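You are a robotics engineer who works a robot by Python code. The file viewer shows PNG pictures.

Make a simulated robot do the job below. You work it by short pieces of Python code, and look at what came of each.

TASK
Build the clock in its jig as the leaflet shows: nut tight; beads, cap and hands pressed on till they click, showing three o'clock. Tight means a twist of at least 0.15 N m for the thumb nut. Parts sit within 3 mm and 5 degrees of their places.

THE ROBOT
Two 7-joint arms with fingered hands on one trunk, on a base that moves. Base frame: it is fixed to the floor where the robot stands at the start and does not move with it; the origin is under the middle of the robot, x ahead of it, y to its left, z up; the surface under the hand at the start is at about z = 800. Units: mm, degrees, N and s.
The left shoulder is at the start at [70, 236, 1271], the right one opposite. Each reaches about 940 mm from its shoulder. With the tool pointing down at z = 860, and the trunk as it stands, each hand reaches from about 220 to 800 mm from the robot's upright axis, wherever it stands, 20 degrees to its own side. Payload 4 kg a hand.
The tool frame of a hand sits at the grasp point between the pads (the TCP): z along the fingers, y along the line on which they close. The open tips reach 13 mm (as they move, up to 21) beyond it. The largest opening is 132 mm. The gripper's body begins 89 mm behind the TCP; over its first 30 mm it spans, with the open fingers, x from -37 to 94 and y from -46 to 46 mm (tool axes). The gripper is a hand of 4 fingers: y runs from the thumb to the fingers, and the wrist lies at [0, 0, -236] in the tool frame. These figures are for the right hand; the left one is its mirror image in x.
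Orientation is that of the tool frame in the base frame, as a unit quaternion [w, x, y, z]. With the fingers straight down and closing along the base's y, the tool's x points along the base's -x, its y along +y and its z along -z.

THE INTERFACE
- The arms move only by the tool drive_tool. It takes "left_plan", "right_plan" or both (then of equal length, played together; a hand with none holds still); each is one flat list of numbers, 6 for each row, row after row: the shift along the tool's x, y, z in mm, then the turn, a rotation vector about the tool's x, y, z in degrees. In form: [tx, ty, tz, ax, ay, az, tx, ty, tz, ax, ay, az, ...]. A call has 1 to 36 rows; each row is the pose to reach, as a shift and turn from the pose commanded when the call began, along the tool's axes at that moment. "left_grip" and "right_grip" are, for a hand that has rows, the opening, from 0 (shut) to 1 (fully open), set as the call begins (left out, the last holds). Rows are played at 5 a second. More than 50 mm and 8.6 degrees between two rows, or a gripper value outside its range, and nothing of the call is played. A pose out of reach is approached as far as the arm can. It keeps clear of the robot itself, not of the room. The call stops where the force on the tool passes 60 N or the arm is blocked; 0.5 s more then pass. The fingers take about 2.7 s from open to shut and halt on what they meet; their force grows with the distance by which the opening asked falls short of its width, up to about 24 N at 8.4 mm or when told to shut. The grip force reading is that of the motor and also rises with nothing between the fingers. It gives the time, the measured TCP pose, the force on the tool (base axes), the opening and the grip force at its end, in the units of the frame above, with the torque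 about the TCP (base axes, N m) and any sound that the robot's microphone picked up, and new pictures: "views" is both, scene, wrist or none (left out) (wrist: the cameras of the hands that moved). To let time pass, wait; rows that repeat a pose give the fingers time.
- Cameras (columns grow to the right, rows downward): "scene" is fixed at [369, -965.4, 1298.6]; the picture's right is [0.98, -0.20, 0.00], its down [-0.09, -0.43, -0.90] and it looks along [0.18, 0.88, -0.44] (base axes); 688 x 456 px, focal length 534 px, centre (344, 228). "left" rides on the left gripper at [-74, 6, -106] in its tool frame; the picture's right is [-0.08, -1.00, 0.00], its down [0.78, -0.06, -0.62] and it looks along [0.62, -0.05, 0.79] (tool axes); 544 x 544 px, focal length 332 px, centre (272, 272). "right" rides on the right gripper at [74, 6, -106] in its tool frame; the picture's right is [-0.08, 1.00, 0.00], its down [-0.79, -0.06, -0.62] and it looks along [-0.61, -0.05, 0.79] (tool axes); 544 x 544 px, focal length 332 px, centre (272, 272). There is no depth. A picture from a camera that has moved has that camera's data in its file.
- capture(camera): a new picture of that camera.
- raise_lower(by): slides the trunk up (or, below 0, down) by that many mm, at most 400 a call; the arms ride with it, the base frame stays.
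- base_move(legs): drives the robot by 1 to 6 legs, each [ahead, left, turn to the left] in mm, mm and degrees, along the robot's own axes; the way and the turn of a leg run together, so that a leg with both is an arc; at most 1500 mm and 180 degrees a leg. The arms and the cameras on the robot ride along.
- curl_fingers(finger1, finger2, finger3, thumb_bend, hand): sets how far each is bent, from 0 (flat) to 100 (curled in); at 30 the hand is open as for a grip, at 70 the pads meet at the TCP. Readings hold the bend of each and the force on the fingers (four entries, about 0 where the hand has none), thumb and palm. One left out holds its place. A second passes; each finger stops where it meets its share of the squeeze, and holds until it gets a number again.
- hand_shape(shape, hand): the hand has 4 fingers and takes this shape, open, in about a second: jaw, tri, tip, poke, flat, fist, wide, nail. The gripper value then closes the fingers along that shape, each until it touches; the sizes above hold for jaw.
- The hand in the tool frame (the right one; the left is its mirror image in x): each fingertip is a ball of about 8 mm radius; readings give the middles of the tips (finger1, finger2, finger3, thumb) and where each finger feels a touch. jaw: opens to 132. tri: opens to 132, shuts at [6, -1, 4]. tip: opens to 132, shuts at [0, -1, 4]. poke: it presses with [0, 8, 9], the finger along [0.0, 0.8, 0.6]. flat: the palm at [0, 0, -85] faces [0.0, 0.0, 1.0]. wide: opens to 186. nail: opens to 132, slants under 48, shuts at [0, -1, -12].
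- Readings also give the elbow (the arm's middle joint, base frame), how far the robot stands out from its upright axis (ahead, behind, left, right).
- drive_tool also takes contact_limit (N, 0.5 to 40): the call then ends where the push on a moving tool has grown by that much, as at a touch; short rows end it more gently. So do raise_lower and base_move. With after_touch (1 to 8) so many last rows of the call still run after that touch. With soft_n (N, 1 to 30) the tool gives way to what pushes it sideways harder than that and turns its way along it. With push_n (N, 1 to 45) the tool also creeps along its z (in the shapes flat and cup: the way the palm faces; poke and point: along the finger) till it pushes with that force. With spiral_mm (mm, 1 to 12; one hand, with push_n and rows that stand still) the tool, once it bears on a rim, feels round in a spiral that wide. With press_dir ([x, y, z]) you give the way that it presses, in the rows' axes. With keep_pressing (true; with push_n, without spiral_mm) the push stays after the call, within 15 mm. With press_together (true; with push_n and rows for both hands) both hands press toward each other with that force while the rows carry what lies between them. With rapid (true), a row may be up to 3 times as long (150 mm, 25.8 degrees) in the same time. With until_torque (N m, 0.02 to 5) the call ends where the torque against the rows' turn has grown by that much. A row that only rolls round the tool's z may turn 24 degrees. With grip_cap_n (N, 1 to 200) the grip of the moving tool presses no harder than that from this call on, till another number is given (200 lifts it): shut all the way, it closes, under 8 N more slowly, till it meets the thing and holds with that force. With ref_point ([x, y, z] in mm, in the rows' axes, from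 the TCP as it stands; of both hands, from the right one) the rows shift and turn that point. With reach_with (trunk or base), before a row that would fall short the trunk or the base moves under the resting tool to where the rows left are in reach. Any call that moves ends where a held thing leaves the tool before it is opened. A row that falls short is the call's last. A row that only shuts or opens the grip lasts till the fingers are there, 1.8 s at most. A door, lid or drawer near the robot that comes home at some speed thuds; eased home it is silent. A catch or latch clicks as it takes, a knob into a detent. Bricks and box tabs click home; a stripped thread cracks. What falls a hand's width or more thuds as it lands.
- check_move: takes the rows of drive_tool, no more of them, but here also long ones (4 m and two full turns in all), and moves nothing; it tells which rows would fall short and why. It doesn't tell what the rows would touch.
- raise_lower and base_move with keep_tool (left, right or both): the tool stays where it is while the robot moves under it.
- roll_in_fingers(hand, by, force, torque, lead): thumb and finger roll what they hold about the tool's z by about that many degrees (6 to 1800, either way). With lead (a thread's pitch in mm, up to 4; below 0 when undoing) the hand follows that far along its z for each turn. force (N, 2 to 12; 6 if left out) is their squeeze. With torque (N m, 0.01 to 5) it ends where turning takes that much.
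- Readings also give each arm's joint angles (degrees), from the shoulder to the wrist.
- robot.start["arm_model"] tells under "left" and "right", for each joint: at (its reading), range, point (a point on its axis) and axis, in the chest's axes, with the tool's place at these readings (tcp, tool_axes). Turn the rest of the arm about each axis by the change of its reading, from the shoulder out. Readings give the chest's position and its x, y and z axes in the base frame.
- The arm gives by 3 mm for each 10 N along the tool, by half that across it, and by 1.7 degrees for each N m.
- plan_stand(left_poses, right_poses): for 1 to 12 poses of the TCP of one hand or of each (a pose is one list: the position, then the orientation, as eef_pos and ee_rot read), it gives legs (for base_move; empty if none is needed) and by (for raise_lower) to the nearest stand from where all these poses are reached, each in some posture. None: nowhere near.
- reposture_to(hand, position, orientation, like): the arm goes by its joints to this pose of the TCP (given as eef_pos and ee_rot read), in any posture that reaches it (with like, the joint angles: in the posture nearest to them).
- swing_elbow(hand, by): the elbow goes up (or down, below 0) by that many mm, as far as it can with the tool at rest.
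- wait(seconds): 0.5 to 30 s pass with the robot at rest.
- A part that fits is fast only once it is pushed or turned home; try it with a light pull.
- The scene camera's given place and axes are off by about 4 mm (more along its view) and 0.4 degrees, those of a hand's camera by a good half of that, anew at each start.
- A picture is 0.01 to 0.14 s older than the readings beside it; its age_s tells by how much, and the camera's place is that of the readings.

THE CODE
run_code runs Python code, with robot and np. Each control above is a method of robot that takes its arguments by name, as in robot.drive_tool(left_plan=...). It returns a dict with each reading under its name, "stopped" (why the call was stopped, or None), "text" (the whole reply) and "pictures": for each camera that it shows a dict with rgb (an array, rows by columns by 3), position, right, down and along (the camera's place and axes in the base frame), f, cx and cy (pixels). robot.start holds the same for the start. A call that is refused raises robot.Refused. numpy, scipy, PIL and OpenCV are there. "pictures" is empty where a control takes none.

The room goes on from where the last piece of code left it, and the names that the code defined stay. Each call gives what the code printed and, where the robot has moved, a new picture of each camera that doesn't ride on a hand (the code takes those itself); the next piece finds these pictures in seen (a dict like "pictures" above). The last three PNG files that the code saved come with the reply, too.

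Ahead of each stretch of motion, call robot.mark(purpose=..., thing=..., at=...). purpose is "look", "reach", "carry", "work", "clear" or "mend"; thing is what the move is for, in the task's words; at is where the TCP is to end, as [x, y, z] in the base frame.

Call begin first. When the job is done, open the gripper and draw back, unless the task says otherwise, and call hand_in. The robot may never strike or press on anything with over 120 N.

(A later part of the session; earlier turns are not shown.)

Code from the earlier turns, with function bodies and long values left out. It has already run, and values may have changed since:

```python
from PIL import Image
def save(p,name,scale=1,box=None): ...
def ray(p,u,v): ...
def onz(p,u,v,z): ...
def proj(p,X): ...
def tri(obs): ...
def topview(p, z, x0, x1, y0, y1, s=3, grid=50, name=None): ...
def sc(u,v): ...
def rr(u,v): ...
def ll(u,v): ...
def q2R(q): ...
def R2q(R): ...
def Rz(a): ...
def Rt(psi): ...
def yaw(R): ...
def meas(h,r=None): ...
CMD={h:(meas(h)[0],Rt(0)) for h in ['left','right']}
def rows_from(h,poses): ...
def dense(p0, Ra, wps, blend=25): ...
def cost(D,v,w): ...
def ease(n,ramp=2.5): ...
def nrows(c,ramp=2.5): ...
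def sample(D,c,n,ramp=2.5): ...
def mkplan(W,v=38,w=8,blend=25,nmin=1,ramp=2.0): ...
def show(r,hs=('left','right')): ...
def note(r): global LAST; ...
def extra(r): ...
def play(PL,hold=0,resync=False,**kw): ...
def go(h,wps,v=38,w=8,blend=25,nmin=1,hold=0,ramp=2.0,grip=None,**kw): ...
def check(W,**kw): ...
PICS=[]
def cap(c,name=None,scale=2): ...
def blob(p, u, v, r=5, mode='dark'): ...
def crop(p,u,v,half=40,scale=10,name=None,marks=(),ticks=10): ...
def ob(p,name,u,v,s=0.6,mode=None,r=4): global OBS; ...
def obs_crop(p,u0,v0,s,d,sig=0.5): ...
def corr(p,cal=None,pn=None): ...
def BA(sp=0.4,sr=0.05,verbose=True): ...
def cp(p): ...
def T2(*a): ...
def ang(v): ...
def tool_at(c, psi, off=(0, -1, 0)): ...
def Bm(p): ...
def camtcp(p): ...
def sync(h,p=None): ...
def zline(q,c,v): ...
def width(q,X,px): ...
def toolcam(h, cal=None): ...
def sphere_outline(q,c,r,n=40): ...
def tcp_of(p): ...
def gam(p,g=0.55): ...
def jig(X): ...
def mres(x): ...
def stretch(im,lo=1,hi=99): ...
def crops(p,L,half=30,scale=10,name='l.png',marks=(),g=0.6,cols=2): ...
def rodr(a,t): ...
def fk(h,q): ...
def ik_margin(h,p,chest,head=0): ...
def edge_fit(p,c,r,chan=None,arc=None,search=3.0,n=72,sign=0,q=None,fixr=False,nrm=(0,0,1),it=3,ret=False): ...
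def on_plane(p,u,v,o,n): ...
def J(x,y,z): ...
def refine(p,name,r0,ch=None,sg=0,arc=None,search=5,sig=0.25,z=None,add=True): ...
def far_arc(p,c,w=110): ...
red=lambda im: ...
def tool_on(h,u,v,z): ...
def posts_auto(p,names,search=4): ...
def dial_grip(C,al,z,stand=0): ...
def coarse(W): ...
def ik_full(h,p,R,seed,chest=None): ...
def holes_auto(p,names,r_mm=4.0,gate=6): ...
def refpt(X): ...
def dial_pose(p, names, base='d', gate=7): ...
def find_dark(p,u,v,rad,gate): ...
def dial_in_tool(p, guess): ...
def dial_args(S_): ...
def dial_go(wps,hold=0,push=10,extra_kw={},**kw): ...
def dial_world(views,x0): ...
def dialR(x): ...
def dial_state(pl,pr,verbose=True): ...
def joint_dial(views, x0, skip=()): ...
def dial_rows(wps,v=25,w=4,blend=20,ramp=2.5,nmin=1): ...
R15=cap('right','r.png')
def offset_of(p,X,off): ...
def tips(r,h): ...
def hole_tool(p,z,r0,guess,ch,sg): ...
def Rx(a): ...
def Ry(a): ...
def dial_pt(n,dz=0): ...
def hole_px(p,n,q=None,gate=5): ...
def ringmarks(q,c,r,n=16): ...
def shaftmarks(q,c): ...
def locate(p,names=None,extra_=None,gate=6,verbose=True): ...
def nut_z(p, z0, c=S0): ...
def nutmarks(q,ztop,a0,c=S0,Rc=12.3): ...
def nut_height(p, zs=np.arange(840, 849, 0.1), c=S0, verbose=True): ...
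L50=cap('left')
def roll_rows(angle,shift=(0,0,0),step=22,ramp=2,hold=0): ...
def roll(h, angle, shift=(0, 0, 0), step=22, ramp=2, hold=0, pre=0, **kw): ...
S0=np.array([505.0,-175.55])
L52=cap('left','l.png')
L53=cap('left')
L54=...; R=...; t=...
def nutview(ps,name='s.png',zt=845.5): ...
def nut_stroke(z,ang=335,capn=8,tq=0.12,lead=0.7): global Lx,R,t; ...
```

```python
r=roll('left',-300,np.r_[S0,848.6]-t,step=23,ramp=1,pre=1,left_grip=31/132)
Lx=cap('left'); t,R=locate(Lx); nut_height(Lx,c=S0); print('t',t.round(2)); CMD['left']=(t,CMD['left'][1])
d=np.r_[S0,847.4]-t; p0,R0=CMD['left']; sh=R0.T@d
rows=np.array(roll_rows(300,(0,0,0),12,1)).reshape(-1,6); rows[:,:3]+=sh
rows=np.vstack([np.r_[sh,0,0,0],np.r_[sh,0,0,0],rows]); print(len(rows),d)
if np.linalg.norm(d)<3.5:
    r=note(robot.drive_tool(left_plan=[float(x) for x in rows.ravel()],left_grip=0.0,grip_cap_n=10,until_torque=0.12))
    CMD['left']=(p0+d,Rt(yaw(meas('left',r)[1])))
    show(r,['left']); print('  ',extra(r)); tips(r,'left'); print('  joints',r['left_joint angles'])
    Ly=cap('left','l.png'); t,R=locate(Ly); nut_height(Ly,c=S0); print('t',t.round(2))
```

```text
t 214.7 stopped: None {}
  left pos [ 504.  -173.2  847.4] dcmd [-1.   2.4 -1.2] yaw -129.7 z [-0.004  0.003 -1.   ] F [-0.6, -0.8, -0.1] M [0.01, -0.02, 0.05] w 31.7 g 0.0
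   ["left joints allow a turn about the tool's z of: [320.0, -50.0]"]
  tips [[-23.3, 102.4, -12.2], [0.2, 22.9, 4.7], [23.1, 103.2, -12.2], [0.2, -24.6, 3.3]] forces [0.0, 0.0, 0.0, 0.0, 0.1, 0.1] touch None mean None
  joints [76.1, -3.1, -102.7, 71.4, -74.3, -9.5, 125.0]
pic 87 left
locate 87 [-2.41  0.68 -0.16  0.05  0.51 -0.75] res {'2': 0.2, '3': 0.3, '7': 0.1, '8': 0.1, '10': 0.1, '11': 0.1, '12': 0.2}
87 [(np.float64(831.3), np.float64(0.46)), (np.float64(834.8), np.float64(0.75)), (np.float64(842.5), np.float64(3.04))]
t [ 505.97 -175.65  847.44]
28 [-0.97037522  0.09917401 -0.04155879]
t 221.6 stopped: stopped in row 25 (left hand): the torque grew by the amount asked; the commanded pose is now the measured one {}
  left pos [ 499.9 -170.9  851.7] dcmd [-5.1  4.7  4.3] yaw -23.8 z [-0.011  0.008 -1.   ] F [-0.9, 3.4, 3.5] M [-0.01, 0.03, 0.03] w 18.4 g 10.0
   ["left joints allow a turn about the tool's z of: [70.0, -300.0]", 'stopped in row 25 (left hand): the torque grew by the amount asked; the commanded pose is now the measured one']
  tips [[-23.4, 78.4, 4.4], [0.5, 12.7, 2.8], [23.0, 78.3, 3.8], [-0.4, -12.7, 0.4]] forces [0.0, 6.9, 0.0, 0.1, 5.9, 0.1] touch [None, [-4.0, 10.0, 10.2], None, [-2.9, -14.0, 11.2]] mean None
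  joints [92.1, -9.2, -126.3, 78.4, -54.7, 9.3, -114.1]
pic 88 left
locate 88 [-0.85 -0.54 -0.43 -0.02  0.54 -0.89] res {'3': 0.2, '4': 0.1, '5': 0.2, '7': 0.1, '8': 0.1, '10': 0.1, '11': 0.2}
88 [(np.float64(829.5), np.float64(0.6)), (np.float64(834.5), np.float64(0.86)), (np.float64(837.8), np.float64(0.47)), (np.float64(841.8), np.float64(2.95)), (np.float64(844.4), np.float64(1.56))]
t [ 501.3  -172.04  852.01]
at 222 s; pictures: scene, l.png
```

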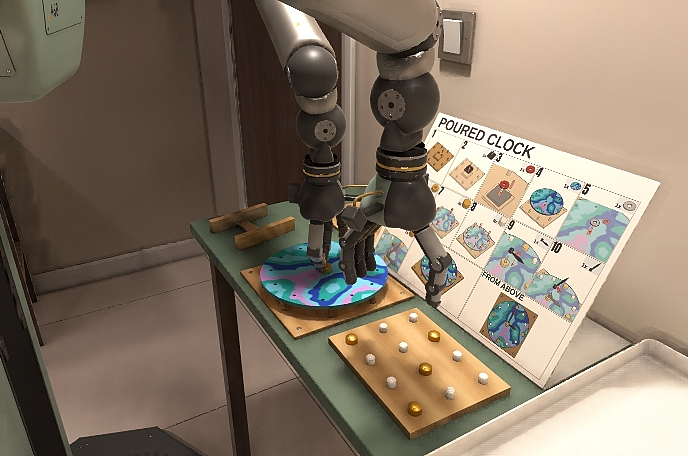

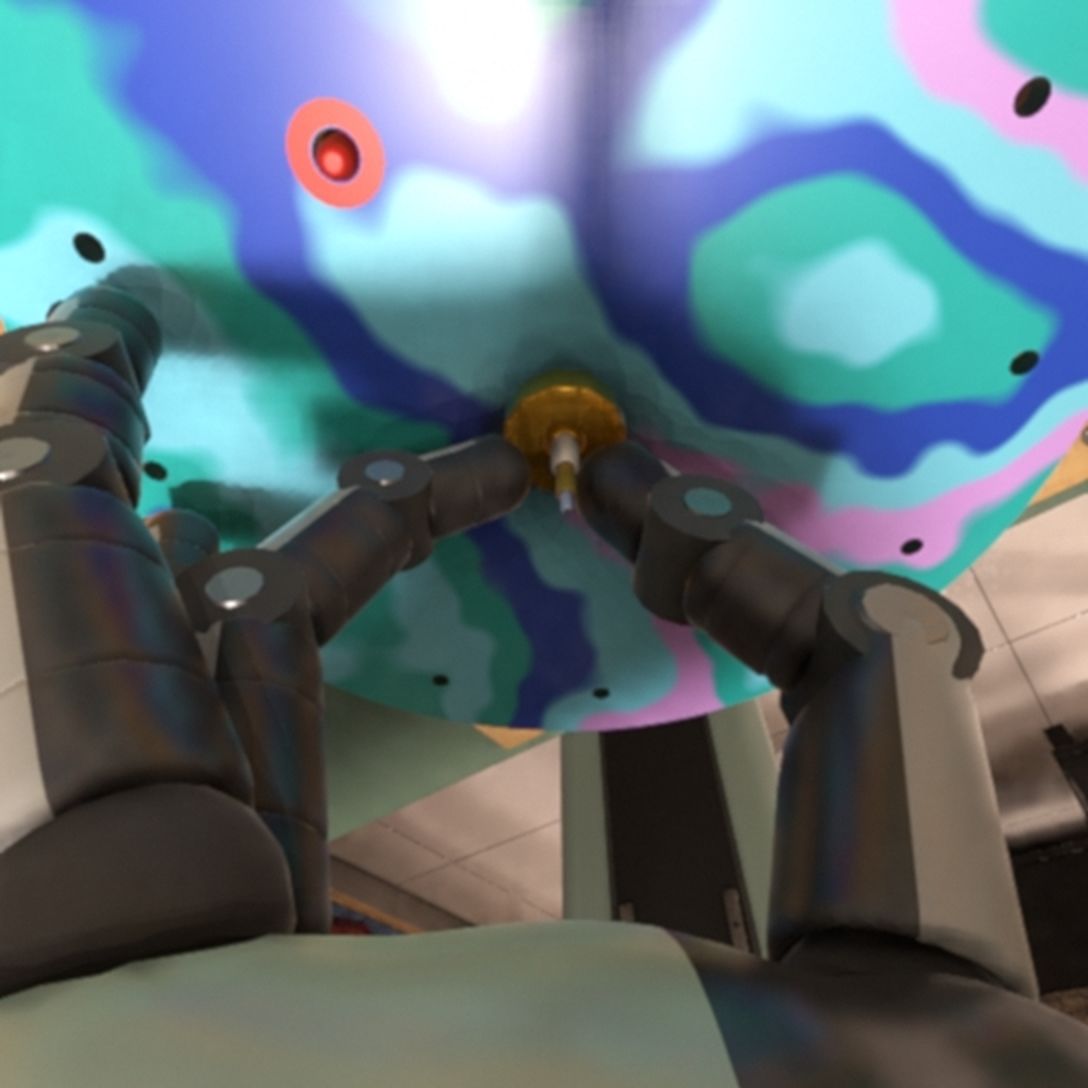

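```python
CMD['left']=(t,Rt(yaw(meas('left')[1])))
robot.mark(purpose='work',thing='thumb nut',at=[505.0,-175.5,847.6])
r=roll('left',-80,np.r_[S0,848.6]-t,step=20,ramp=1,pre=1,left_grip=33/132)
Lx=cap('left','l.png'); t,R=locate(Lx); nut_height(Lx,c=S0); print('t',t.round(2),R); CMD['left']=(t,CMD['left'][1])
nutview([Lx,Ly])
```

```text
t 224.4 stopped: None {}
  left pos [ 504.2 -174.6  847.6] dcmd [-0.8  1.  -1. ] yaw 56.7 z [-0.009  0.004 -1.   ] F [0.6, 0.0, 1.8] M [-0.01, -0.07, -0.01] w 33.1 g 0.2
   ["left joints allow a turn about the tool's z of: [150.0, -220.0]"]
  tips [[-22.9, 101.9, -12.7], [-0.2, 24.1, 5.5], [23.1, 101.2, -11.1], [-0.5, -27.6, 4.3]] forces [0.0, 0.1, 0.0, 0.0, 1.5, 0.0] touch [None, None, None, [-1.6, -30.2, 15.2]] mean None
  joints [81.3, -4.9, -110.6, 72.6, -68.8, -2.2, -44.6]
pic 89 left
locate 89 [-0.3   0.16  1.25 -0.03  0.75 -0.98] res {'1': 0.0, '2': 0.1, '4': 0.0, '5': 0.0, '6': 0.1, '7': 0.2, '8': 0.2, '9': 0.1, '12': 0.2}
89 [(np.float64(842.5), np.float64(4.63)), (np.float64(844.8), np.float64(0.97))]
t [ 505.83 -175.9   847.99] [[-5.30387630e-01 -8.47698312e-01 -9.82514381e-03]
 [-8.47755161e-01  5.30357237e-01  5.69104770e-03]
 [ 3.86544594e-04  1.13477777e-02 -9.99935537e-01]]
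at 224 s; pictures: scene, l.png, tmp.png, s.png
```

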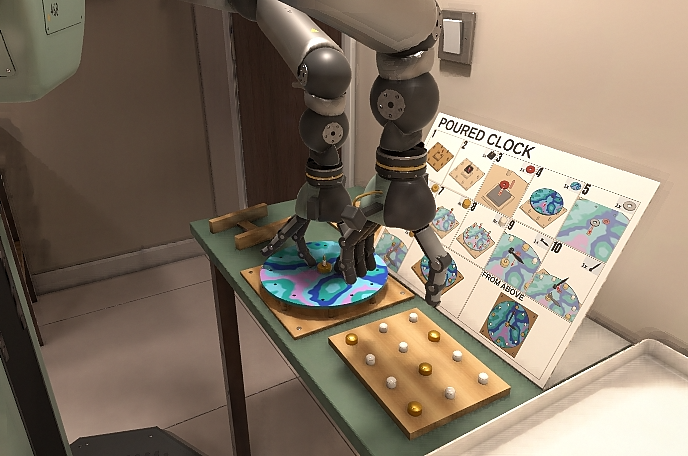

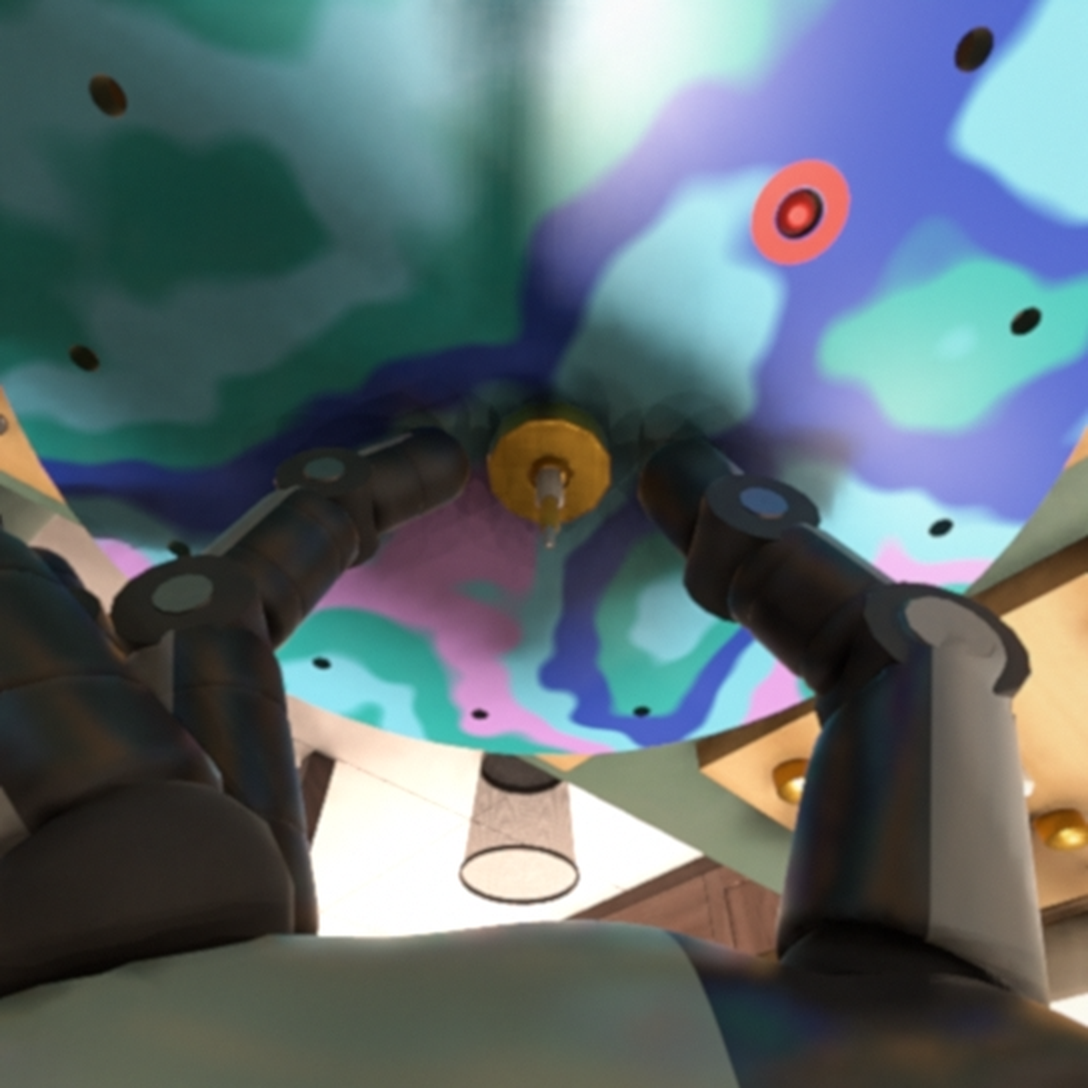

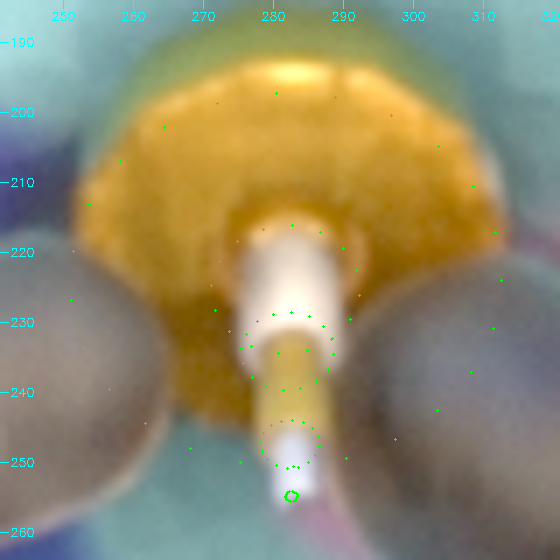

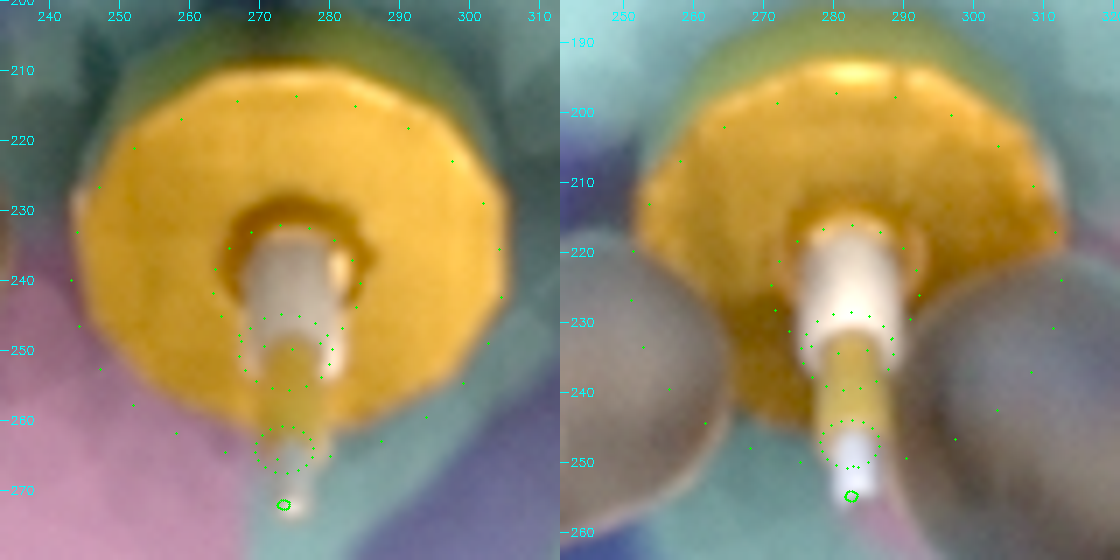

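```python
r=go('left',[(np.r_[S0,847.2],None)],v=2,ramp=0.1,hold=4,grip=0.0,grip_cap_n=22); tips(r,'left')
Lx=cap('left','l.png'); t,R=locate(Lx); print('t',t.round(2))
```

```text
t 225.9 stopped: None {}
  left pos [ 502.3 -174.9  849.3] dcmd [-2.7  0.7  2.1] yaw 56.5 z [-0.011  0.003 -1.   ] F [-2.5, 2.2, 7.4] M [0.04, 0.0, -0.08] w 17.8 g 20.6
   ["left joints allow a turn about the tool's z of: [150.0, -220.0]"]
  tips [[-23.6, 95.0, -5.6], [0.0, 11.8, 2.8], [22.8, 90.2, -2.0], [0.5, -12.3, 0.9]] forces [0.0, 26.2, 0.0, 0.1, 19.6, 0.1] touch [None, [0.7, 9.6, 10.5], None, [-2.3, -13.9, 10.8]] mean [0.13, 0.12, 3.67]
pic 90 left
locate 90 [ 1.09  1.03  0.67 -0.1   0.44 -0.37] res {'1': 0.1, '2': 0.1, '4': 0.1, '5': 0.1, '6': 0.0, '7': 0.2, '8': 0.1, '9': 0.0, '12': 0.1}
t [ 503.83 -175.41  850.72]
at 226 s; pictures: scene, l.png
```

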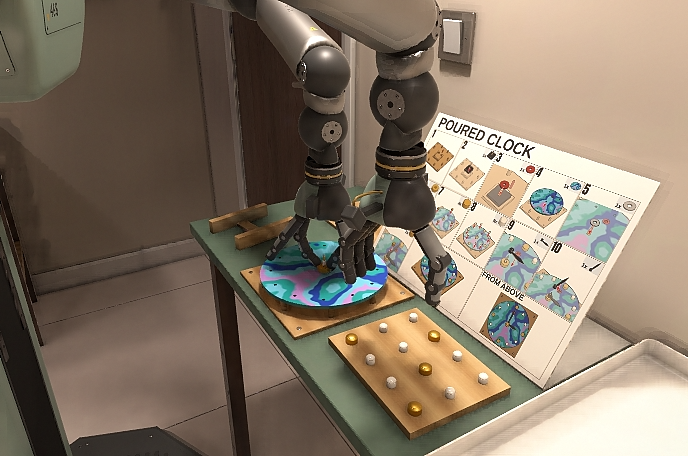

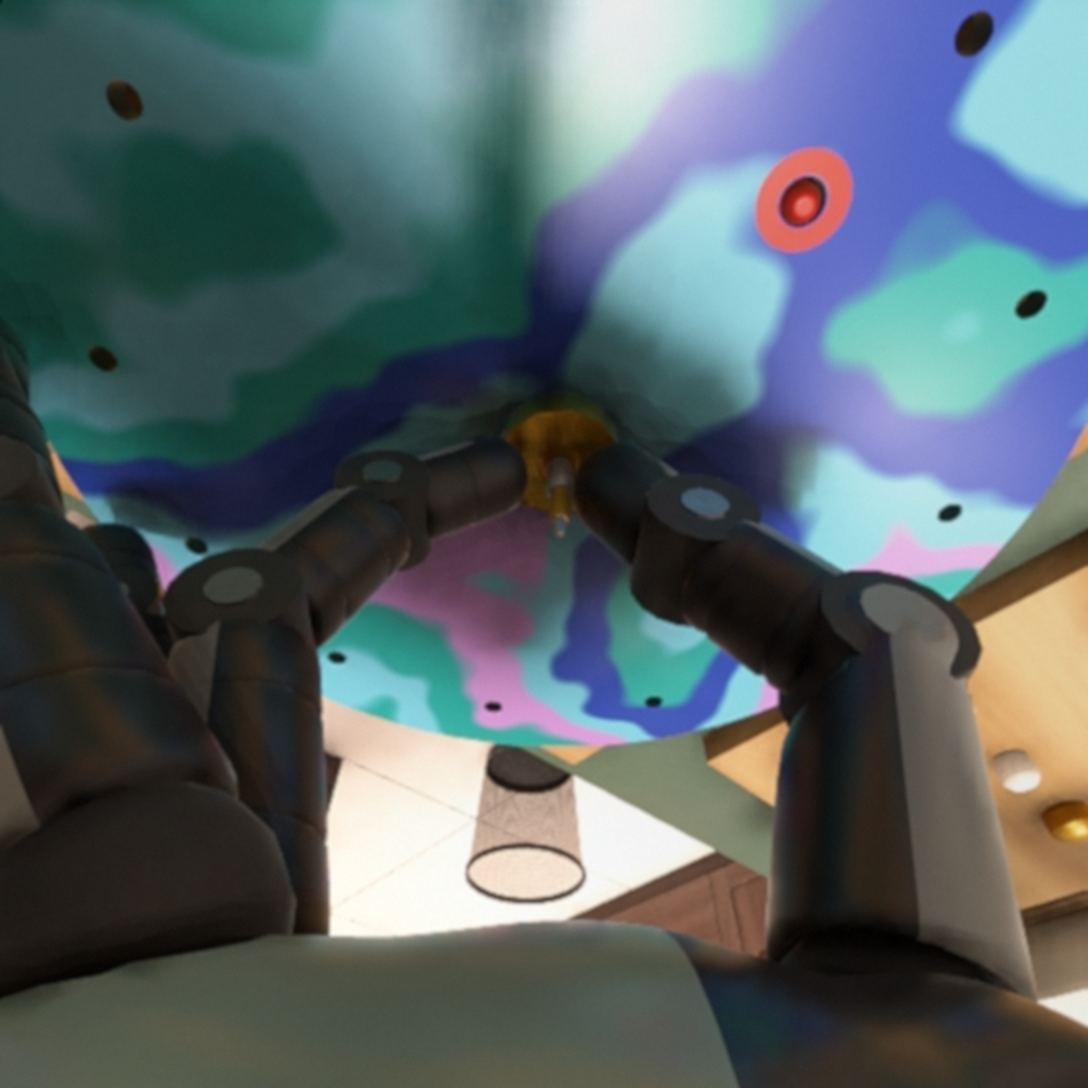

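```python
rows=[float(x) for k in range(1,31) for x in (0,0,0,0,0,2.5*k)]
r=note(robot.drive_tool(left_plan=rows,until_torque=0.24))
show(r,['left']); print('  ',extra(r)); tips(r,'left')
Ly=cap('left','l.png'); t,R=locate(Ly); nut_height(Ly,c=S0); print('t',t.round(2))
nutview([Lx,Ly])
```

```text
t 231.4 stopped: stopped in row 18 (left hand): the torque grew by the amount asked; the commanded pose is now the measured one {}
  left pos [ 503.2 -173.5  852.2] dcmd [-1.8  2.1  5. ] yaw 18.1 z [-0.017  0.007 -1.   ] F [-0.7, 1.2, 0.6] M [0.03, 0.0, 0.0] w 15.8 g 21.7
   ["left joints allow a turn about the tool's z of: [110.0, -260.0]", 'stopped in row 18 (left hand): the torque grew by the amount asked; the commanded pose is now the measured one']
  tips [[-23.4, 77.1, 4.5], [0.0, 11.8, 2.8], [23.2, 82.3, 1.8], [0.5, -12.3, 0.9]] forces [0.2, 18.0, 0.1, 0.0, 17.6, 0.0] touch [None, [1.2, 9.6, 11.3], None, [0.4, -13.3, 11.4]] mean None
pic 91 left
locate 91 [-0.24  1.24 -0.4   0.02  0.58 -0.91] res {'2': 0.1, '3': 0.1, '5': 0.1, '6': 0.1, '7': 0.2, '10': 0.2}
91 [(np.float64(829.9), np.float64(0.83)), (np.float64(834.6), np.float64(0.83)), (np.float64(841.9), np.float64(2.45)), (np.float64(844.4), np.float64(1.52)), (np.float64(850.3), np.float64(0.61))]
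t [ 503.75 -174.36  851.9 ]
at 231 s; pictures: scene, l.png, tmp.png, s.png
```

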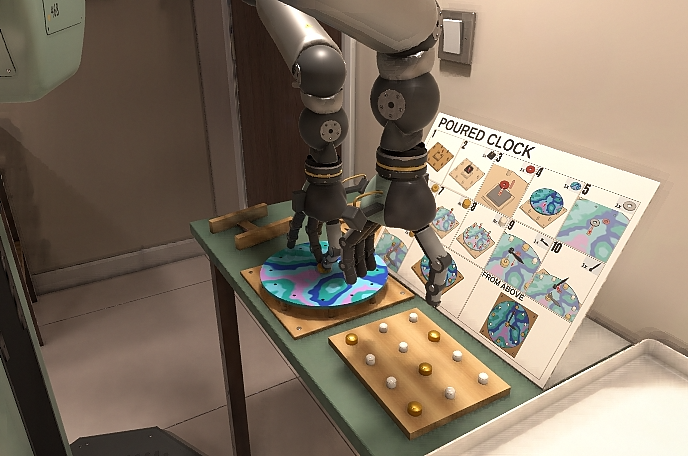

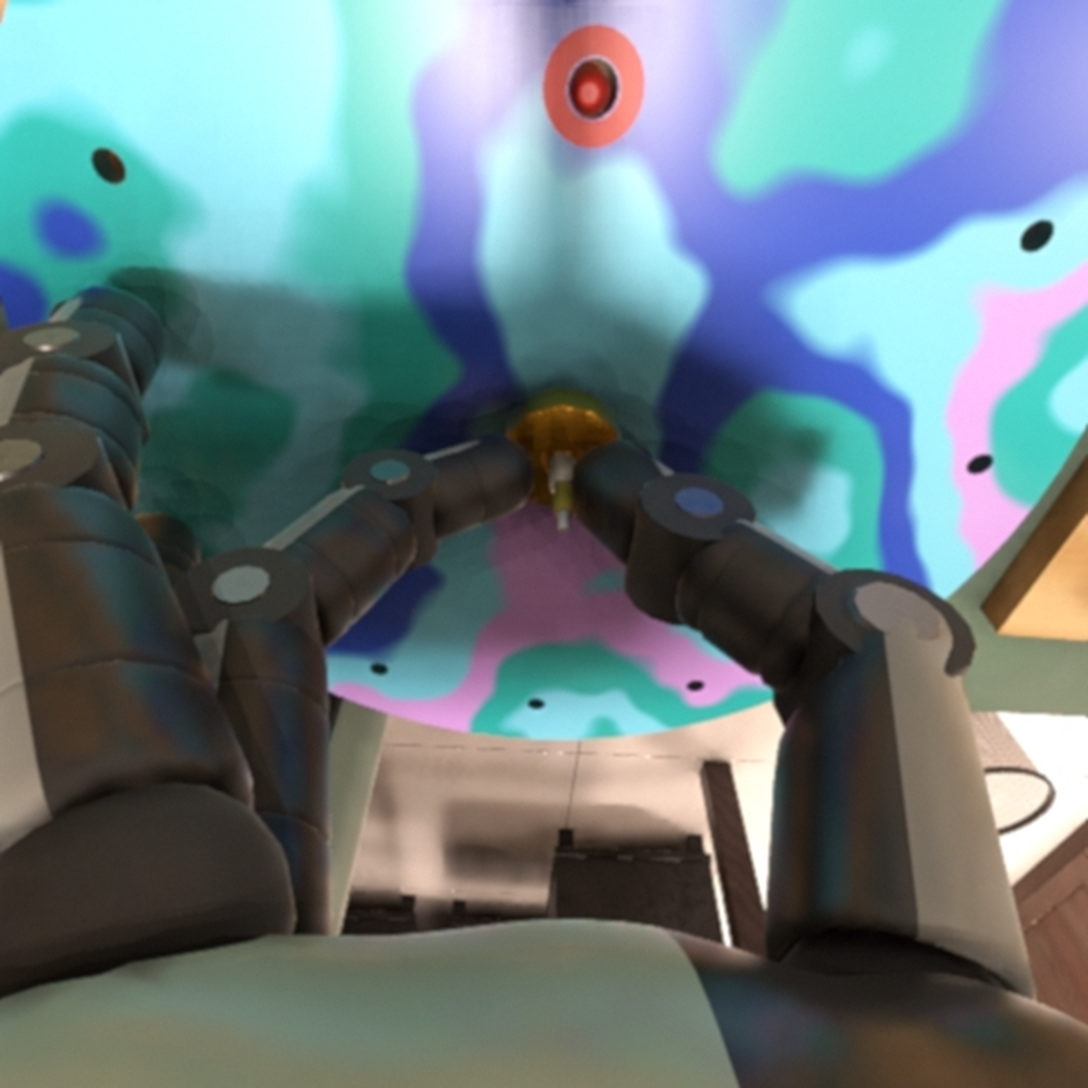

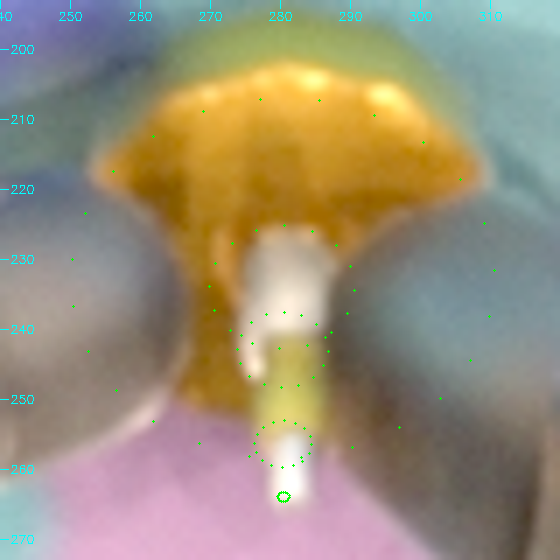

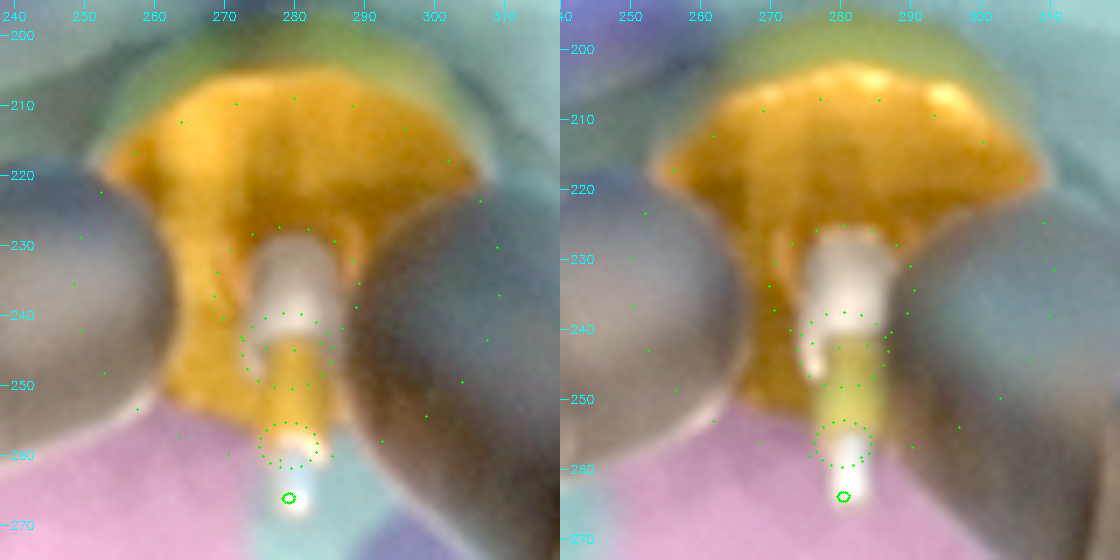

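```python
from scipy.ndimage import map_coordinates, gaussian_filter
def nut_angle(p,z=842.0,c=S0,span=50,plot=None):
    q=cp(p); im=[gaussian_filter(p['rgb'][...,k].astype(float),0.6) for k in range(3)]
    d=q['position'][:2]-c; a0=np.degrees(np.arctan2(d[1],d[0])); th=np.radians(a0+np.arange(-span,span+1,1.0))
    rr=np.arange(10.8,13.8,0.02)
    X=np.stack([c[0]+np.outer(np.cos(th),rr),c[1]+np.outer(np.sin(th),rr),np.full((len(th),len(rr)),z)],-1)
    uv=proj(q,X.reshape(-1,3)); I=map_coordinates(im[0],[uv[:,1]-.5,uv[:,0]-.5],order=3).reshape(len(th),-1)
    g=-np.gradient(I,axis=1); re=rr[g.argmax(1)]
    best=[]
    for ph in np.arange(0,30,0.5):
        dl=((np.degrees(th)-ph)%30)-15; m=12.0/np.cos(np.radians(dl))
        A=np.c_[np.ones_like(th),np.cos(th),np.sin(th)]; e=re-m; co=np.linalg.lstsq(A,e,rcond=None)[0]
        best.append((np.mean(np.abs(e-A@co)),ph))
    best.sort(); return best[0],max(best)[0]
for i in (77,78,79,80,81,82,83,84,85,86,87,88,89,90,91):
    p=PICS[i]; z={77:846,78:846,79:846,80:845.5,81:845.5,82:844.5,83:844.4,84:843.4,85:843.4,86:842.4,87:842.4}.get(i,842.0)
    print(i,'yaw %.1f'%yaw(tcp_of(p)[1]),nut_angle(p,z,span=42))
```

```text
77 yaw -109.6 ((np.float64(0.05896318243973273), np.float64(18.5)), np.float64(0.1680086880607653))
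78 yaw -109.9 ((np.float64(0.21631069472694842), np.float64(13.5)), np.float64(0.3062459433187389))
79 yaw -109.1 ((np.float64(0.09283714706782953), np.float64(15.5)), np.float64(0.23054616030880606))
80 yaw -68.7 ((np.float64(0.11327757785591545), np.float64(27.0)), np.float64(0.2798671996035464))
81 yaw -93.5 ((np.float64(0.21441871912889898), np.float64(26.0)), np.float64(0.36915017568436365))
82 yaw -68.7 ((np.float64(0.07452376630206757), np.float64(0.5)), np.float64(0.24550065216305578))
83 yaw -93.4 ((np.float64(0.1535116718336459), np.float64(3.0)), np.float64(0.26661494124370927))
84 yaw -68.5 ((np.float64(0.09743473691654858), np.float64(16.5)), np.float64(0.17655775967947093))
85 yaw -94.6 ((np.float64(0.16089726374216562), np.float64(20.0)), np.float64(0.3138478015483882))
86 yaw -68.2 ((np.float64(0.08581681623467889), np.float64(3.5)), np.float64(0.19478802296556888))
87 yaw -128.8 ((np.float64(0.039983429784111416), np.float64(2.5)), np.float64(0.209819440713991))
88 yaw -22.7 ((np.float64(0.03564210313027647), np.float64(21.0)), np.float64(0.20533921879131256))
89 yaw 58.0 ((np.float64(0.037652447825713205), np.float64(20.5)), np.float64(0.18692256190881446))
90 yaw 56.8 ((np.float64(0.1527473251928816), np.float64(22.0)), np.float64(0.2537427046104618))
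91 yaw 19.2 ((np.float64(0.04827316001131674), np.float64(25.0)), np.float64(0.1948131607856161))
at 231 s; pictures: none, as the robot has not moved
```

```python
rows=[0,0,1.2,0,0,0]+[float(x) for k in range(1,25) for x in (0,0,1.2,0,0,2.0*k)]
r=note(robot.drive_tool(left_plan=rows,until_torque=0.22))
show(r,['left']); print('  ',extra(r)); tips(r,'left')
Lz=cap('left','l.png'); t,R=locate(Lz); nut_height(Lz,c=S0); print('t',t.round(2), nut_angle(Lz,842,span=42))
nutview([Ly,Lz])
```

```text
t 232.5 stopped: stopped in row 4 (left hand): the torque grew by the amount asked; the commanded pose is now the measured one {}
  left pos [ 503.2 -173.1  852.4] dcmd [-1.8  2.5  5.2] yaw 15.4 z [-0.015  0.008 -1.   ] F [-1.2, 1.1, 0.5] M [0.02, 0.02, 0.08] w 15.3 g 22.2
   ["left joints allow a turn about the tool's z of: [110.0, -260.0]", 'stopped in row 4 (left hand): the torque grew by the amount asked; the commanded pose is now the measured one']
  tips [[-23.4, 77.1, 4.5], [-0.4, 11.0, 4.4], [23.2, 82.3, 1.8], [0.2, -12.9, 1.2]] forces [0.0, 16.5, 0.1, 0.1, 16.9, 0.0] touch [None, [-0.2, 8.7, 12.2], None, [1.2, -12.5, 11.6]] mean None
pic 92 left
locate 92 [-0.15  0.5  -1.1   0.04  0.62 -1.05] res {'2': 0.2, '3': 0.2, '5': 0.1, '6': 0.1, '7': 0.1, '10': 0.2}
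92 [(np.float64(830.3), np.float64(0.79)), (np.float64(834.8), np.float64(0.76)), (np.float64(842.0), np.float64(2.54)), (np.float64(844.3), np.float64(1.38)), (np.float64(849.8), np.float64(0.73))]
t [ 503.81 -174.07  852.13] ((np.float64(0.03020443094933496), np.float64(21.5)), np.float64(0.20370933671595498))
at 233 s; pictures: scene, l.png, tmp.png, s.png
```

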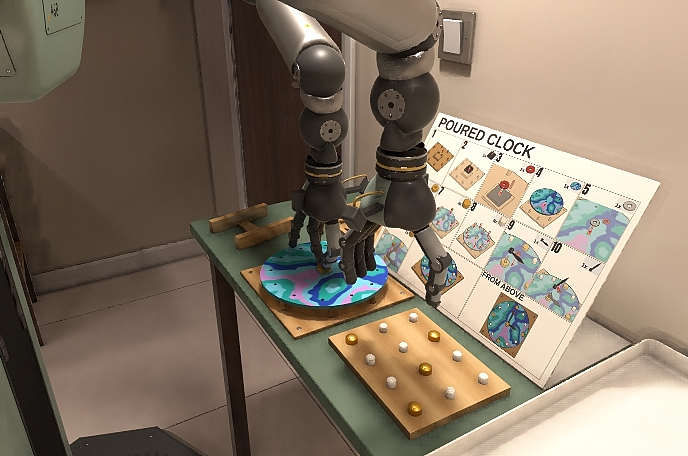

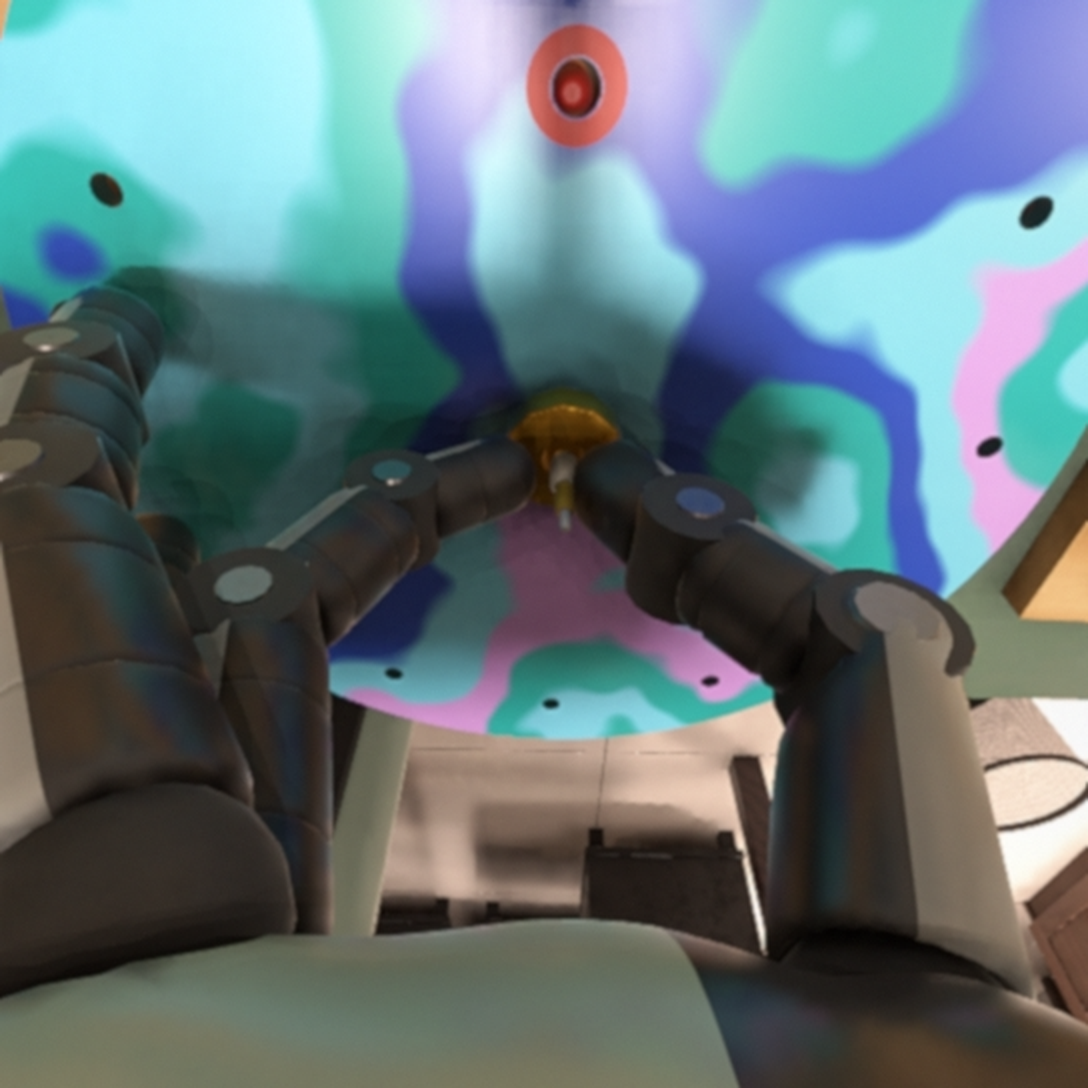

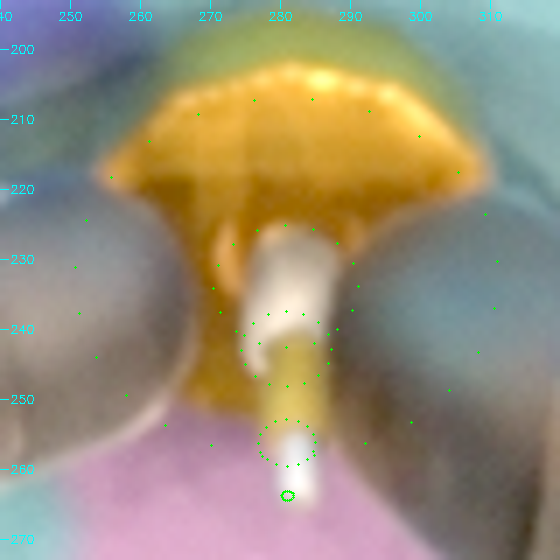

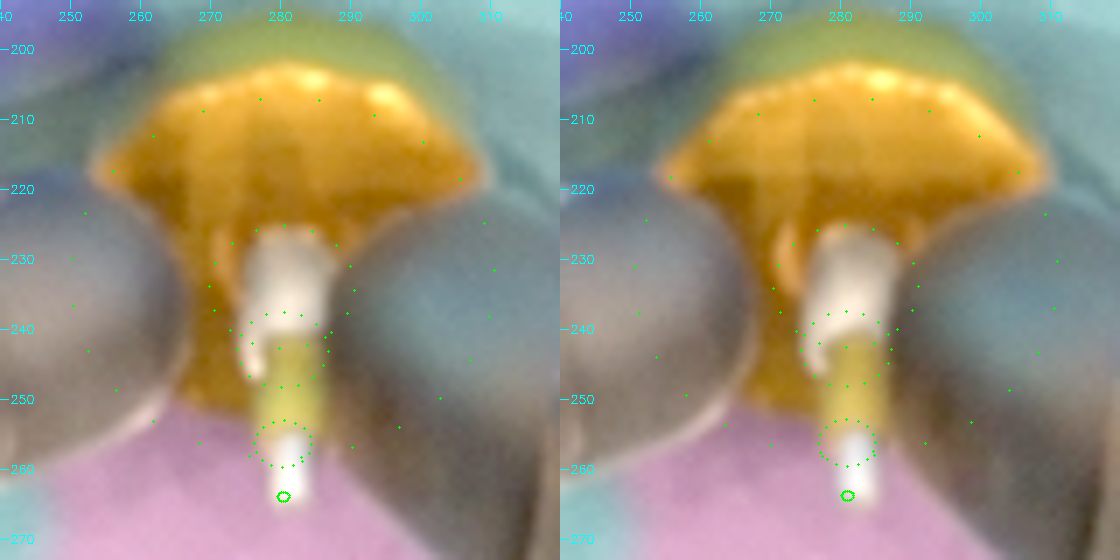

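```python
R16=cap('right','r.png')
print(tcp_of(R16), tcp_of(R15))
BP={'g0':(232,62),'g1':(743,257),'g2':(385,315),'g3':(490,487),'w0':(421,134),'w1':(590,200),'w2':(224,263),'w3':(533,363),'w4':(668,407),'w5':(218,411),'w6':(359,451),'w7':(611,522)}
crops(R16,[(u/2,v/2) for u,v in BP.values()],22,7,'s.png',cols=4,g=0.9)
```

```text
pic 93 right
(array([ 561.338396  , -395.14070496,  934.52040626]), array([[-7.62617268e-01, -6.46844657e-01, -2.62546816e-03],
       [-6.46838549e-01,  7.62621638e-01, -2.85112491e-03],
       [ 3.84647374e-03, -4.76063074e-04, -9.99992489e-01]])) (array([ 560.9588806 , -395.08873817,  934.41923176]), array([[-0.76247517, -0.64701222, -0.00260986],
       [-0.64700332,  0.76247896, -0.00354076],
       [ 0.00428088, -0.00101115, -0.99999033]]))
at 233 s; pictures: r.png, s.png
```

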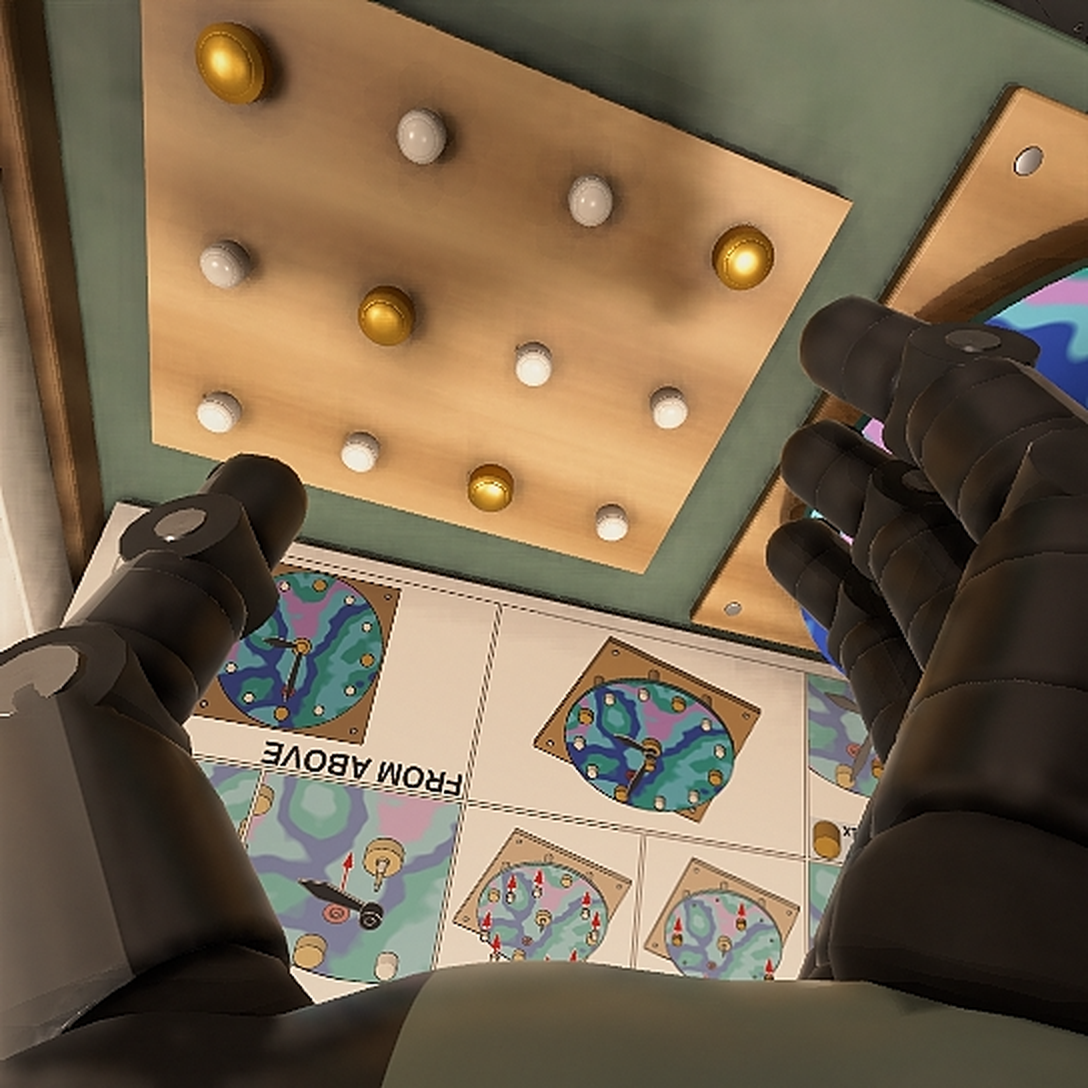

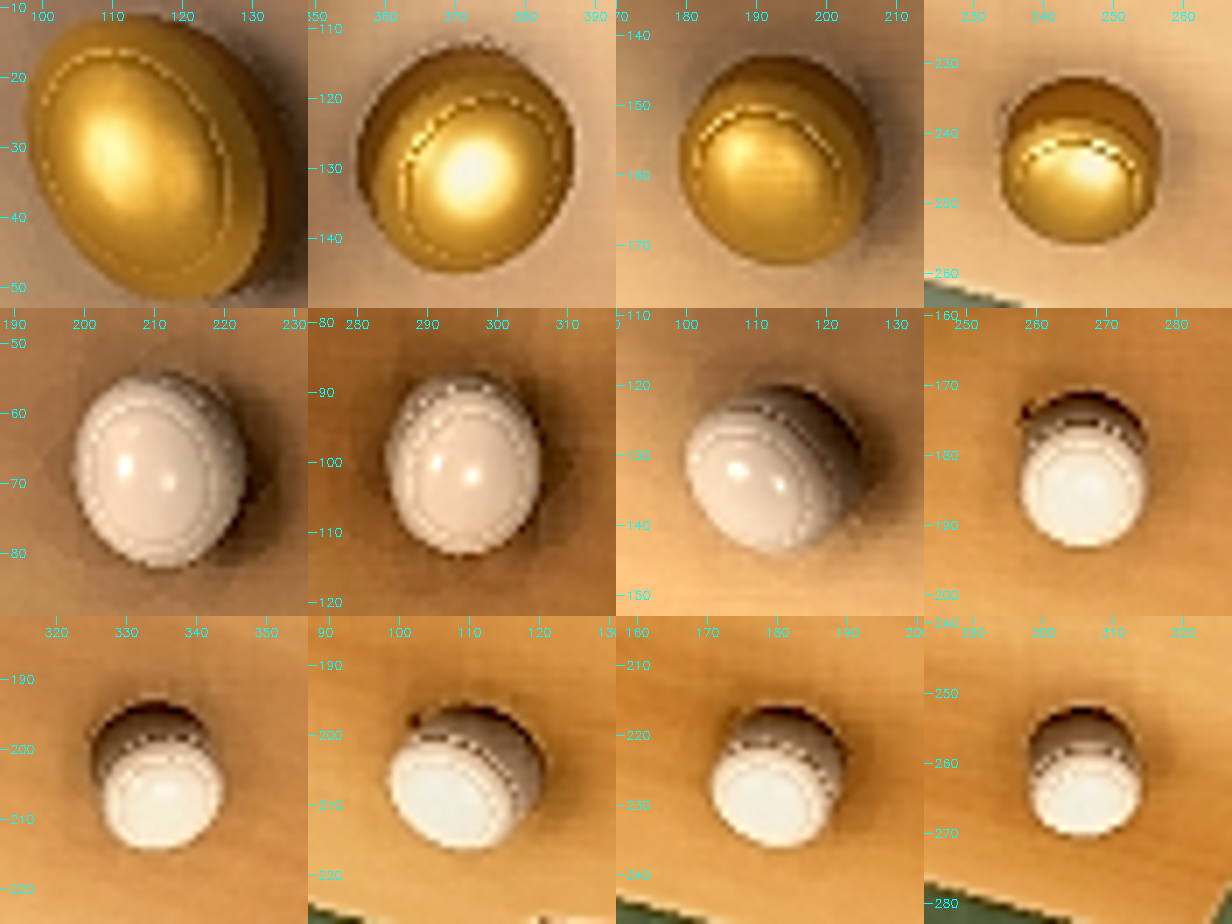

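```python
q=cp(R16)
BD={n:onz(q,u/2,v/2,821.0) for n,(u,v) in BP.items()}
for n in BD: print(n,BD[n].round(1),jig(BD[n]).round(1))
S5=cap('scene')
for p in PICS:
    q=cp(p); X=np.array(list(BD.values())); uv=proj(q,X); dep=(X-q['position'])@q['along']; H,W=p['rgb'].shape[:2]
    ok=(uv[:,0]>5)&(uv[:,0]<W-5)&(uv[:,1]>5)&(uv[:,1]<(460 if W==544 else H))&(dep>50)
    if ok.sum()>3: print(p['id'],p['cam'],ok.sum(),q['position'].round(0),dep[ok].min().round(0))
```

```text
g0 [ 559.7 -499.1  821. ] [ -51.6 -325.   821. ]
g1 [ 513.9 -352.5  821. ] [ -47.8 -171.4  821. ]
g2 [ 596.1 -434.4  821. ] [   3.6 -275.4  821. ]
g3 [ 632.  -369.5  821. ] [  58.6 -225.6  821. ]
w0 [ 544.4 -450.1  821. ] [ -50.4 -273.7  821. ]
w1 [ 529.5 -401.1  821. ] [ -48.7 -222.5  821. ]
w2 [ 611.3 -482.9  821. ] [   2.4 -326.3  821. ]
w3 [ 580.8 -385.4  821. ] [   4.9 -224.1  821. ]
w4 [ 565.6 -336.5  821. ] [   6.3 -173.   821. ]
w5 [ 662.7 -466.9  821. ] [  56.2 -327.6  821. ]
w6 [ 647.7 -418.2  821. ] [  57.6 -276.7  821. ]
w7 [ 617.2 -320.4  821. ] [  60.3 -174.4  821. ]
pic 94 scene
0 scene 12 [ 374. -966. 1299.] 653.0
2 right 12 [ 338. -379. 1223.] 424.0
3 left 12 [ 538.  194. 1138.] 502.0
6 scene 12 [ 374. -966. 1299.] 653.0
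9 scene 12 [ 374. -966. 1299.] 653.0
12 left 6 [ 472. -111.  959.] 256.0
13 left 5 [ 474. -112.  942.] 241.0
14 left 4 [ 474. -111.  939.] 240.0
15 right 12 [ 338. -379. 1224.] 424.0
16 scene 12 [ 374. -966. 1299.] 653.0
17 left 4 [ 475. -113.  939.] 239.0
18 left 4 [ 475. -110.  939.] 241.0
25 scene 12 [ 374. -966. 1299.] 653.0
37 left 10 [532. -24. 986.] 294.0
39 scene 12 [ 374. -966. 1299.] 653.0
48 left 5 [526.   3. 980.] 309.0
56 left 8 [ 597.   74. 1008.] 372.0
57 right 12 [ 504. -436. 1040.] 177.0
61 left 11 [ 468. -113.  975.] 265.0
62 left 9 [ 469. -114.  949.] 244.0
63 left 6 [ 468. -113.  940.] 238.0
64 left 9 [ 467. -114.  942.] 239.0
73 left 9 [493. -99. 947.] 251.0
74 left 9 [493. -99. 947.] 251.0
75 left 9 [493. -99. 947.] 251.0
76 left 9 [ 486. -106.  967.] 264.0
89 left 6 [ 539. -112.  955.] 220.0
90 left 7 [ 538. -112.  958.] 220.0
93 right 12 [ 505. -436. 1040.] 177.0
94 scene 12 [ 374. -966. 1299.] 653.0
at 233 s; pictures: none, as the robot has not moved
```

```python
from scipy.spatial import ConvexHull
def rev_pts(prof,n=48):
    a=np.linspace(0,2*np.pi,n,endpoint=False)
    return np.vstack([np.c_[r*np.cos(a),r*np.sin(a),np.full(n,z)] for r,z in prof])
def bead_prof(r,h1,h):
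    return [(r,0),(r,h1),(0.82*r,h1+0.5*(h-h1)),(0.5*r,h1+0.85*(h-h1)),(0.01,h)]
def support(q,c,prof,N,Rm=np.eye(3)):
    uv=proj(q,np.asarray(c)+rev_pts(prof)@Rm.T); S=uv@N.T; return S.max(0),uv[S.argmax(0)]
def sil_edges(p,q,c,prof,search=2.5,n=48,Rm=np.eye(3),chan=None):
    th=np.linspace(0,2*np.pi,n,endpoint=False); N=np.c_[np.cos(th),np.sin(th)]
    s0,P=support(q,c,prof,N,Rm)
    if 'sm' not in p: p['sm']=[gaussian_filter(p['rgb'][...,k].astype(float),0.5) for k in range(3)]
    s=np.arange(-search,search+.01,0.1); UV=P[:,None]+N[:,None]*s[None,:,None]
    pr=np.stack([map_coordinates(I,[UV[...,1]-.5,UV[...,0]-.5],order=3,mode='nearest') for I in p['sm']],-1)
    if chan is not None: pr=chan(pr)[...,None]
    g=np.linalg.norm(np.gradient(pr,axis=1),axis=-1); j=g.argmax(1); w=g.max(1); ok=(j>0)&(j<len(s)-1)&(w>0.3*np.median(w))
    return N[ok],(s0+s[j])[ok]
def silmarks(q,c,prof,n=32,Rm=np.eye(3)):
    th=np.linspace(0,2*np.pi,n,endpoint=False); return [tuple(x) for x in support(q,c,prof,np.c_[np.cos(th),np.sin(th)],Rm)[1]]
ims=[]
for i,ns in [(93,['g1','w1','g3','w7']),(75,['g1','w4','w1','g2']),(2,['g1','w1','g3','w7']),(94,['g1','w1','g3','g0'])]:
    p=PICS[i]; q=cp(p); mk=[m for n in ns for m in silmarks(q,[*BD[n][:2],815],bead_prof(*((9,7,11) if n[0]=='g' else (6,8,11))))]
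    crops(p,[tuple(proj(q,BD[n])) for n in ns],18,8,'tmp.png',marks=mk,cols=4,g=0.9); ims.append(np.array(Image.open('tmp.png')))
Image.fromarray(np.vstack(ims)).save('s.png')
```

```text
at 233 s; pictures: tmp.png, s.png
```

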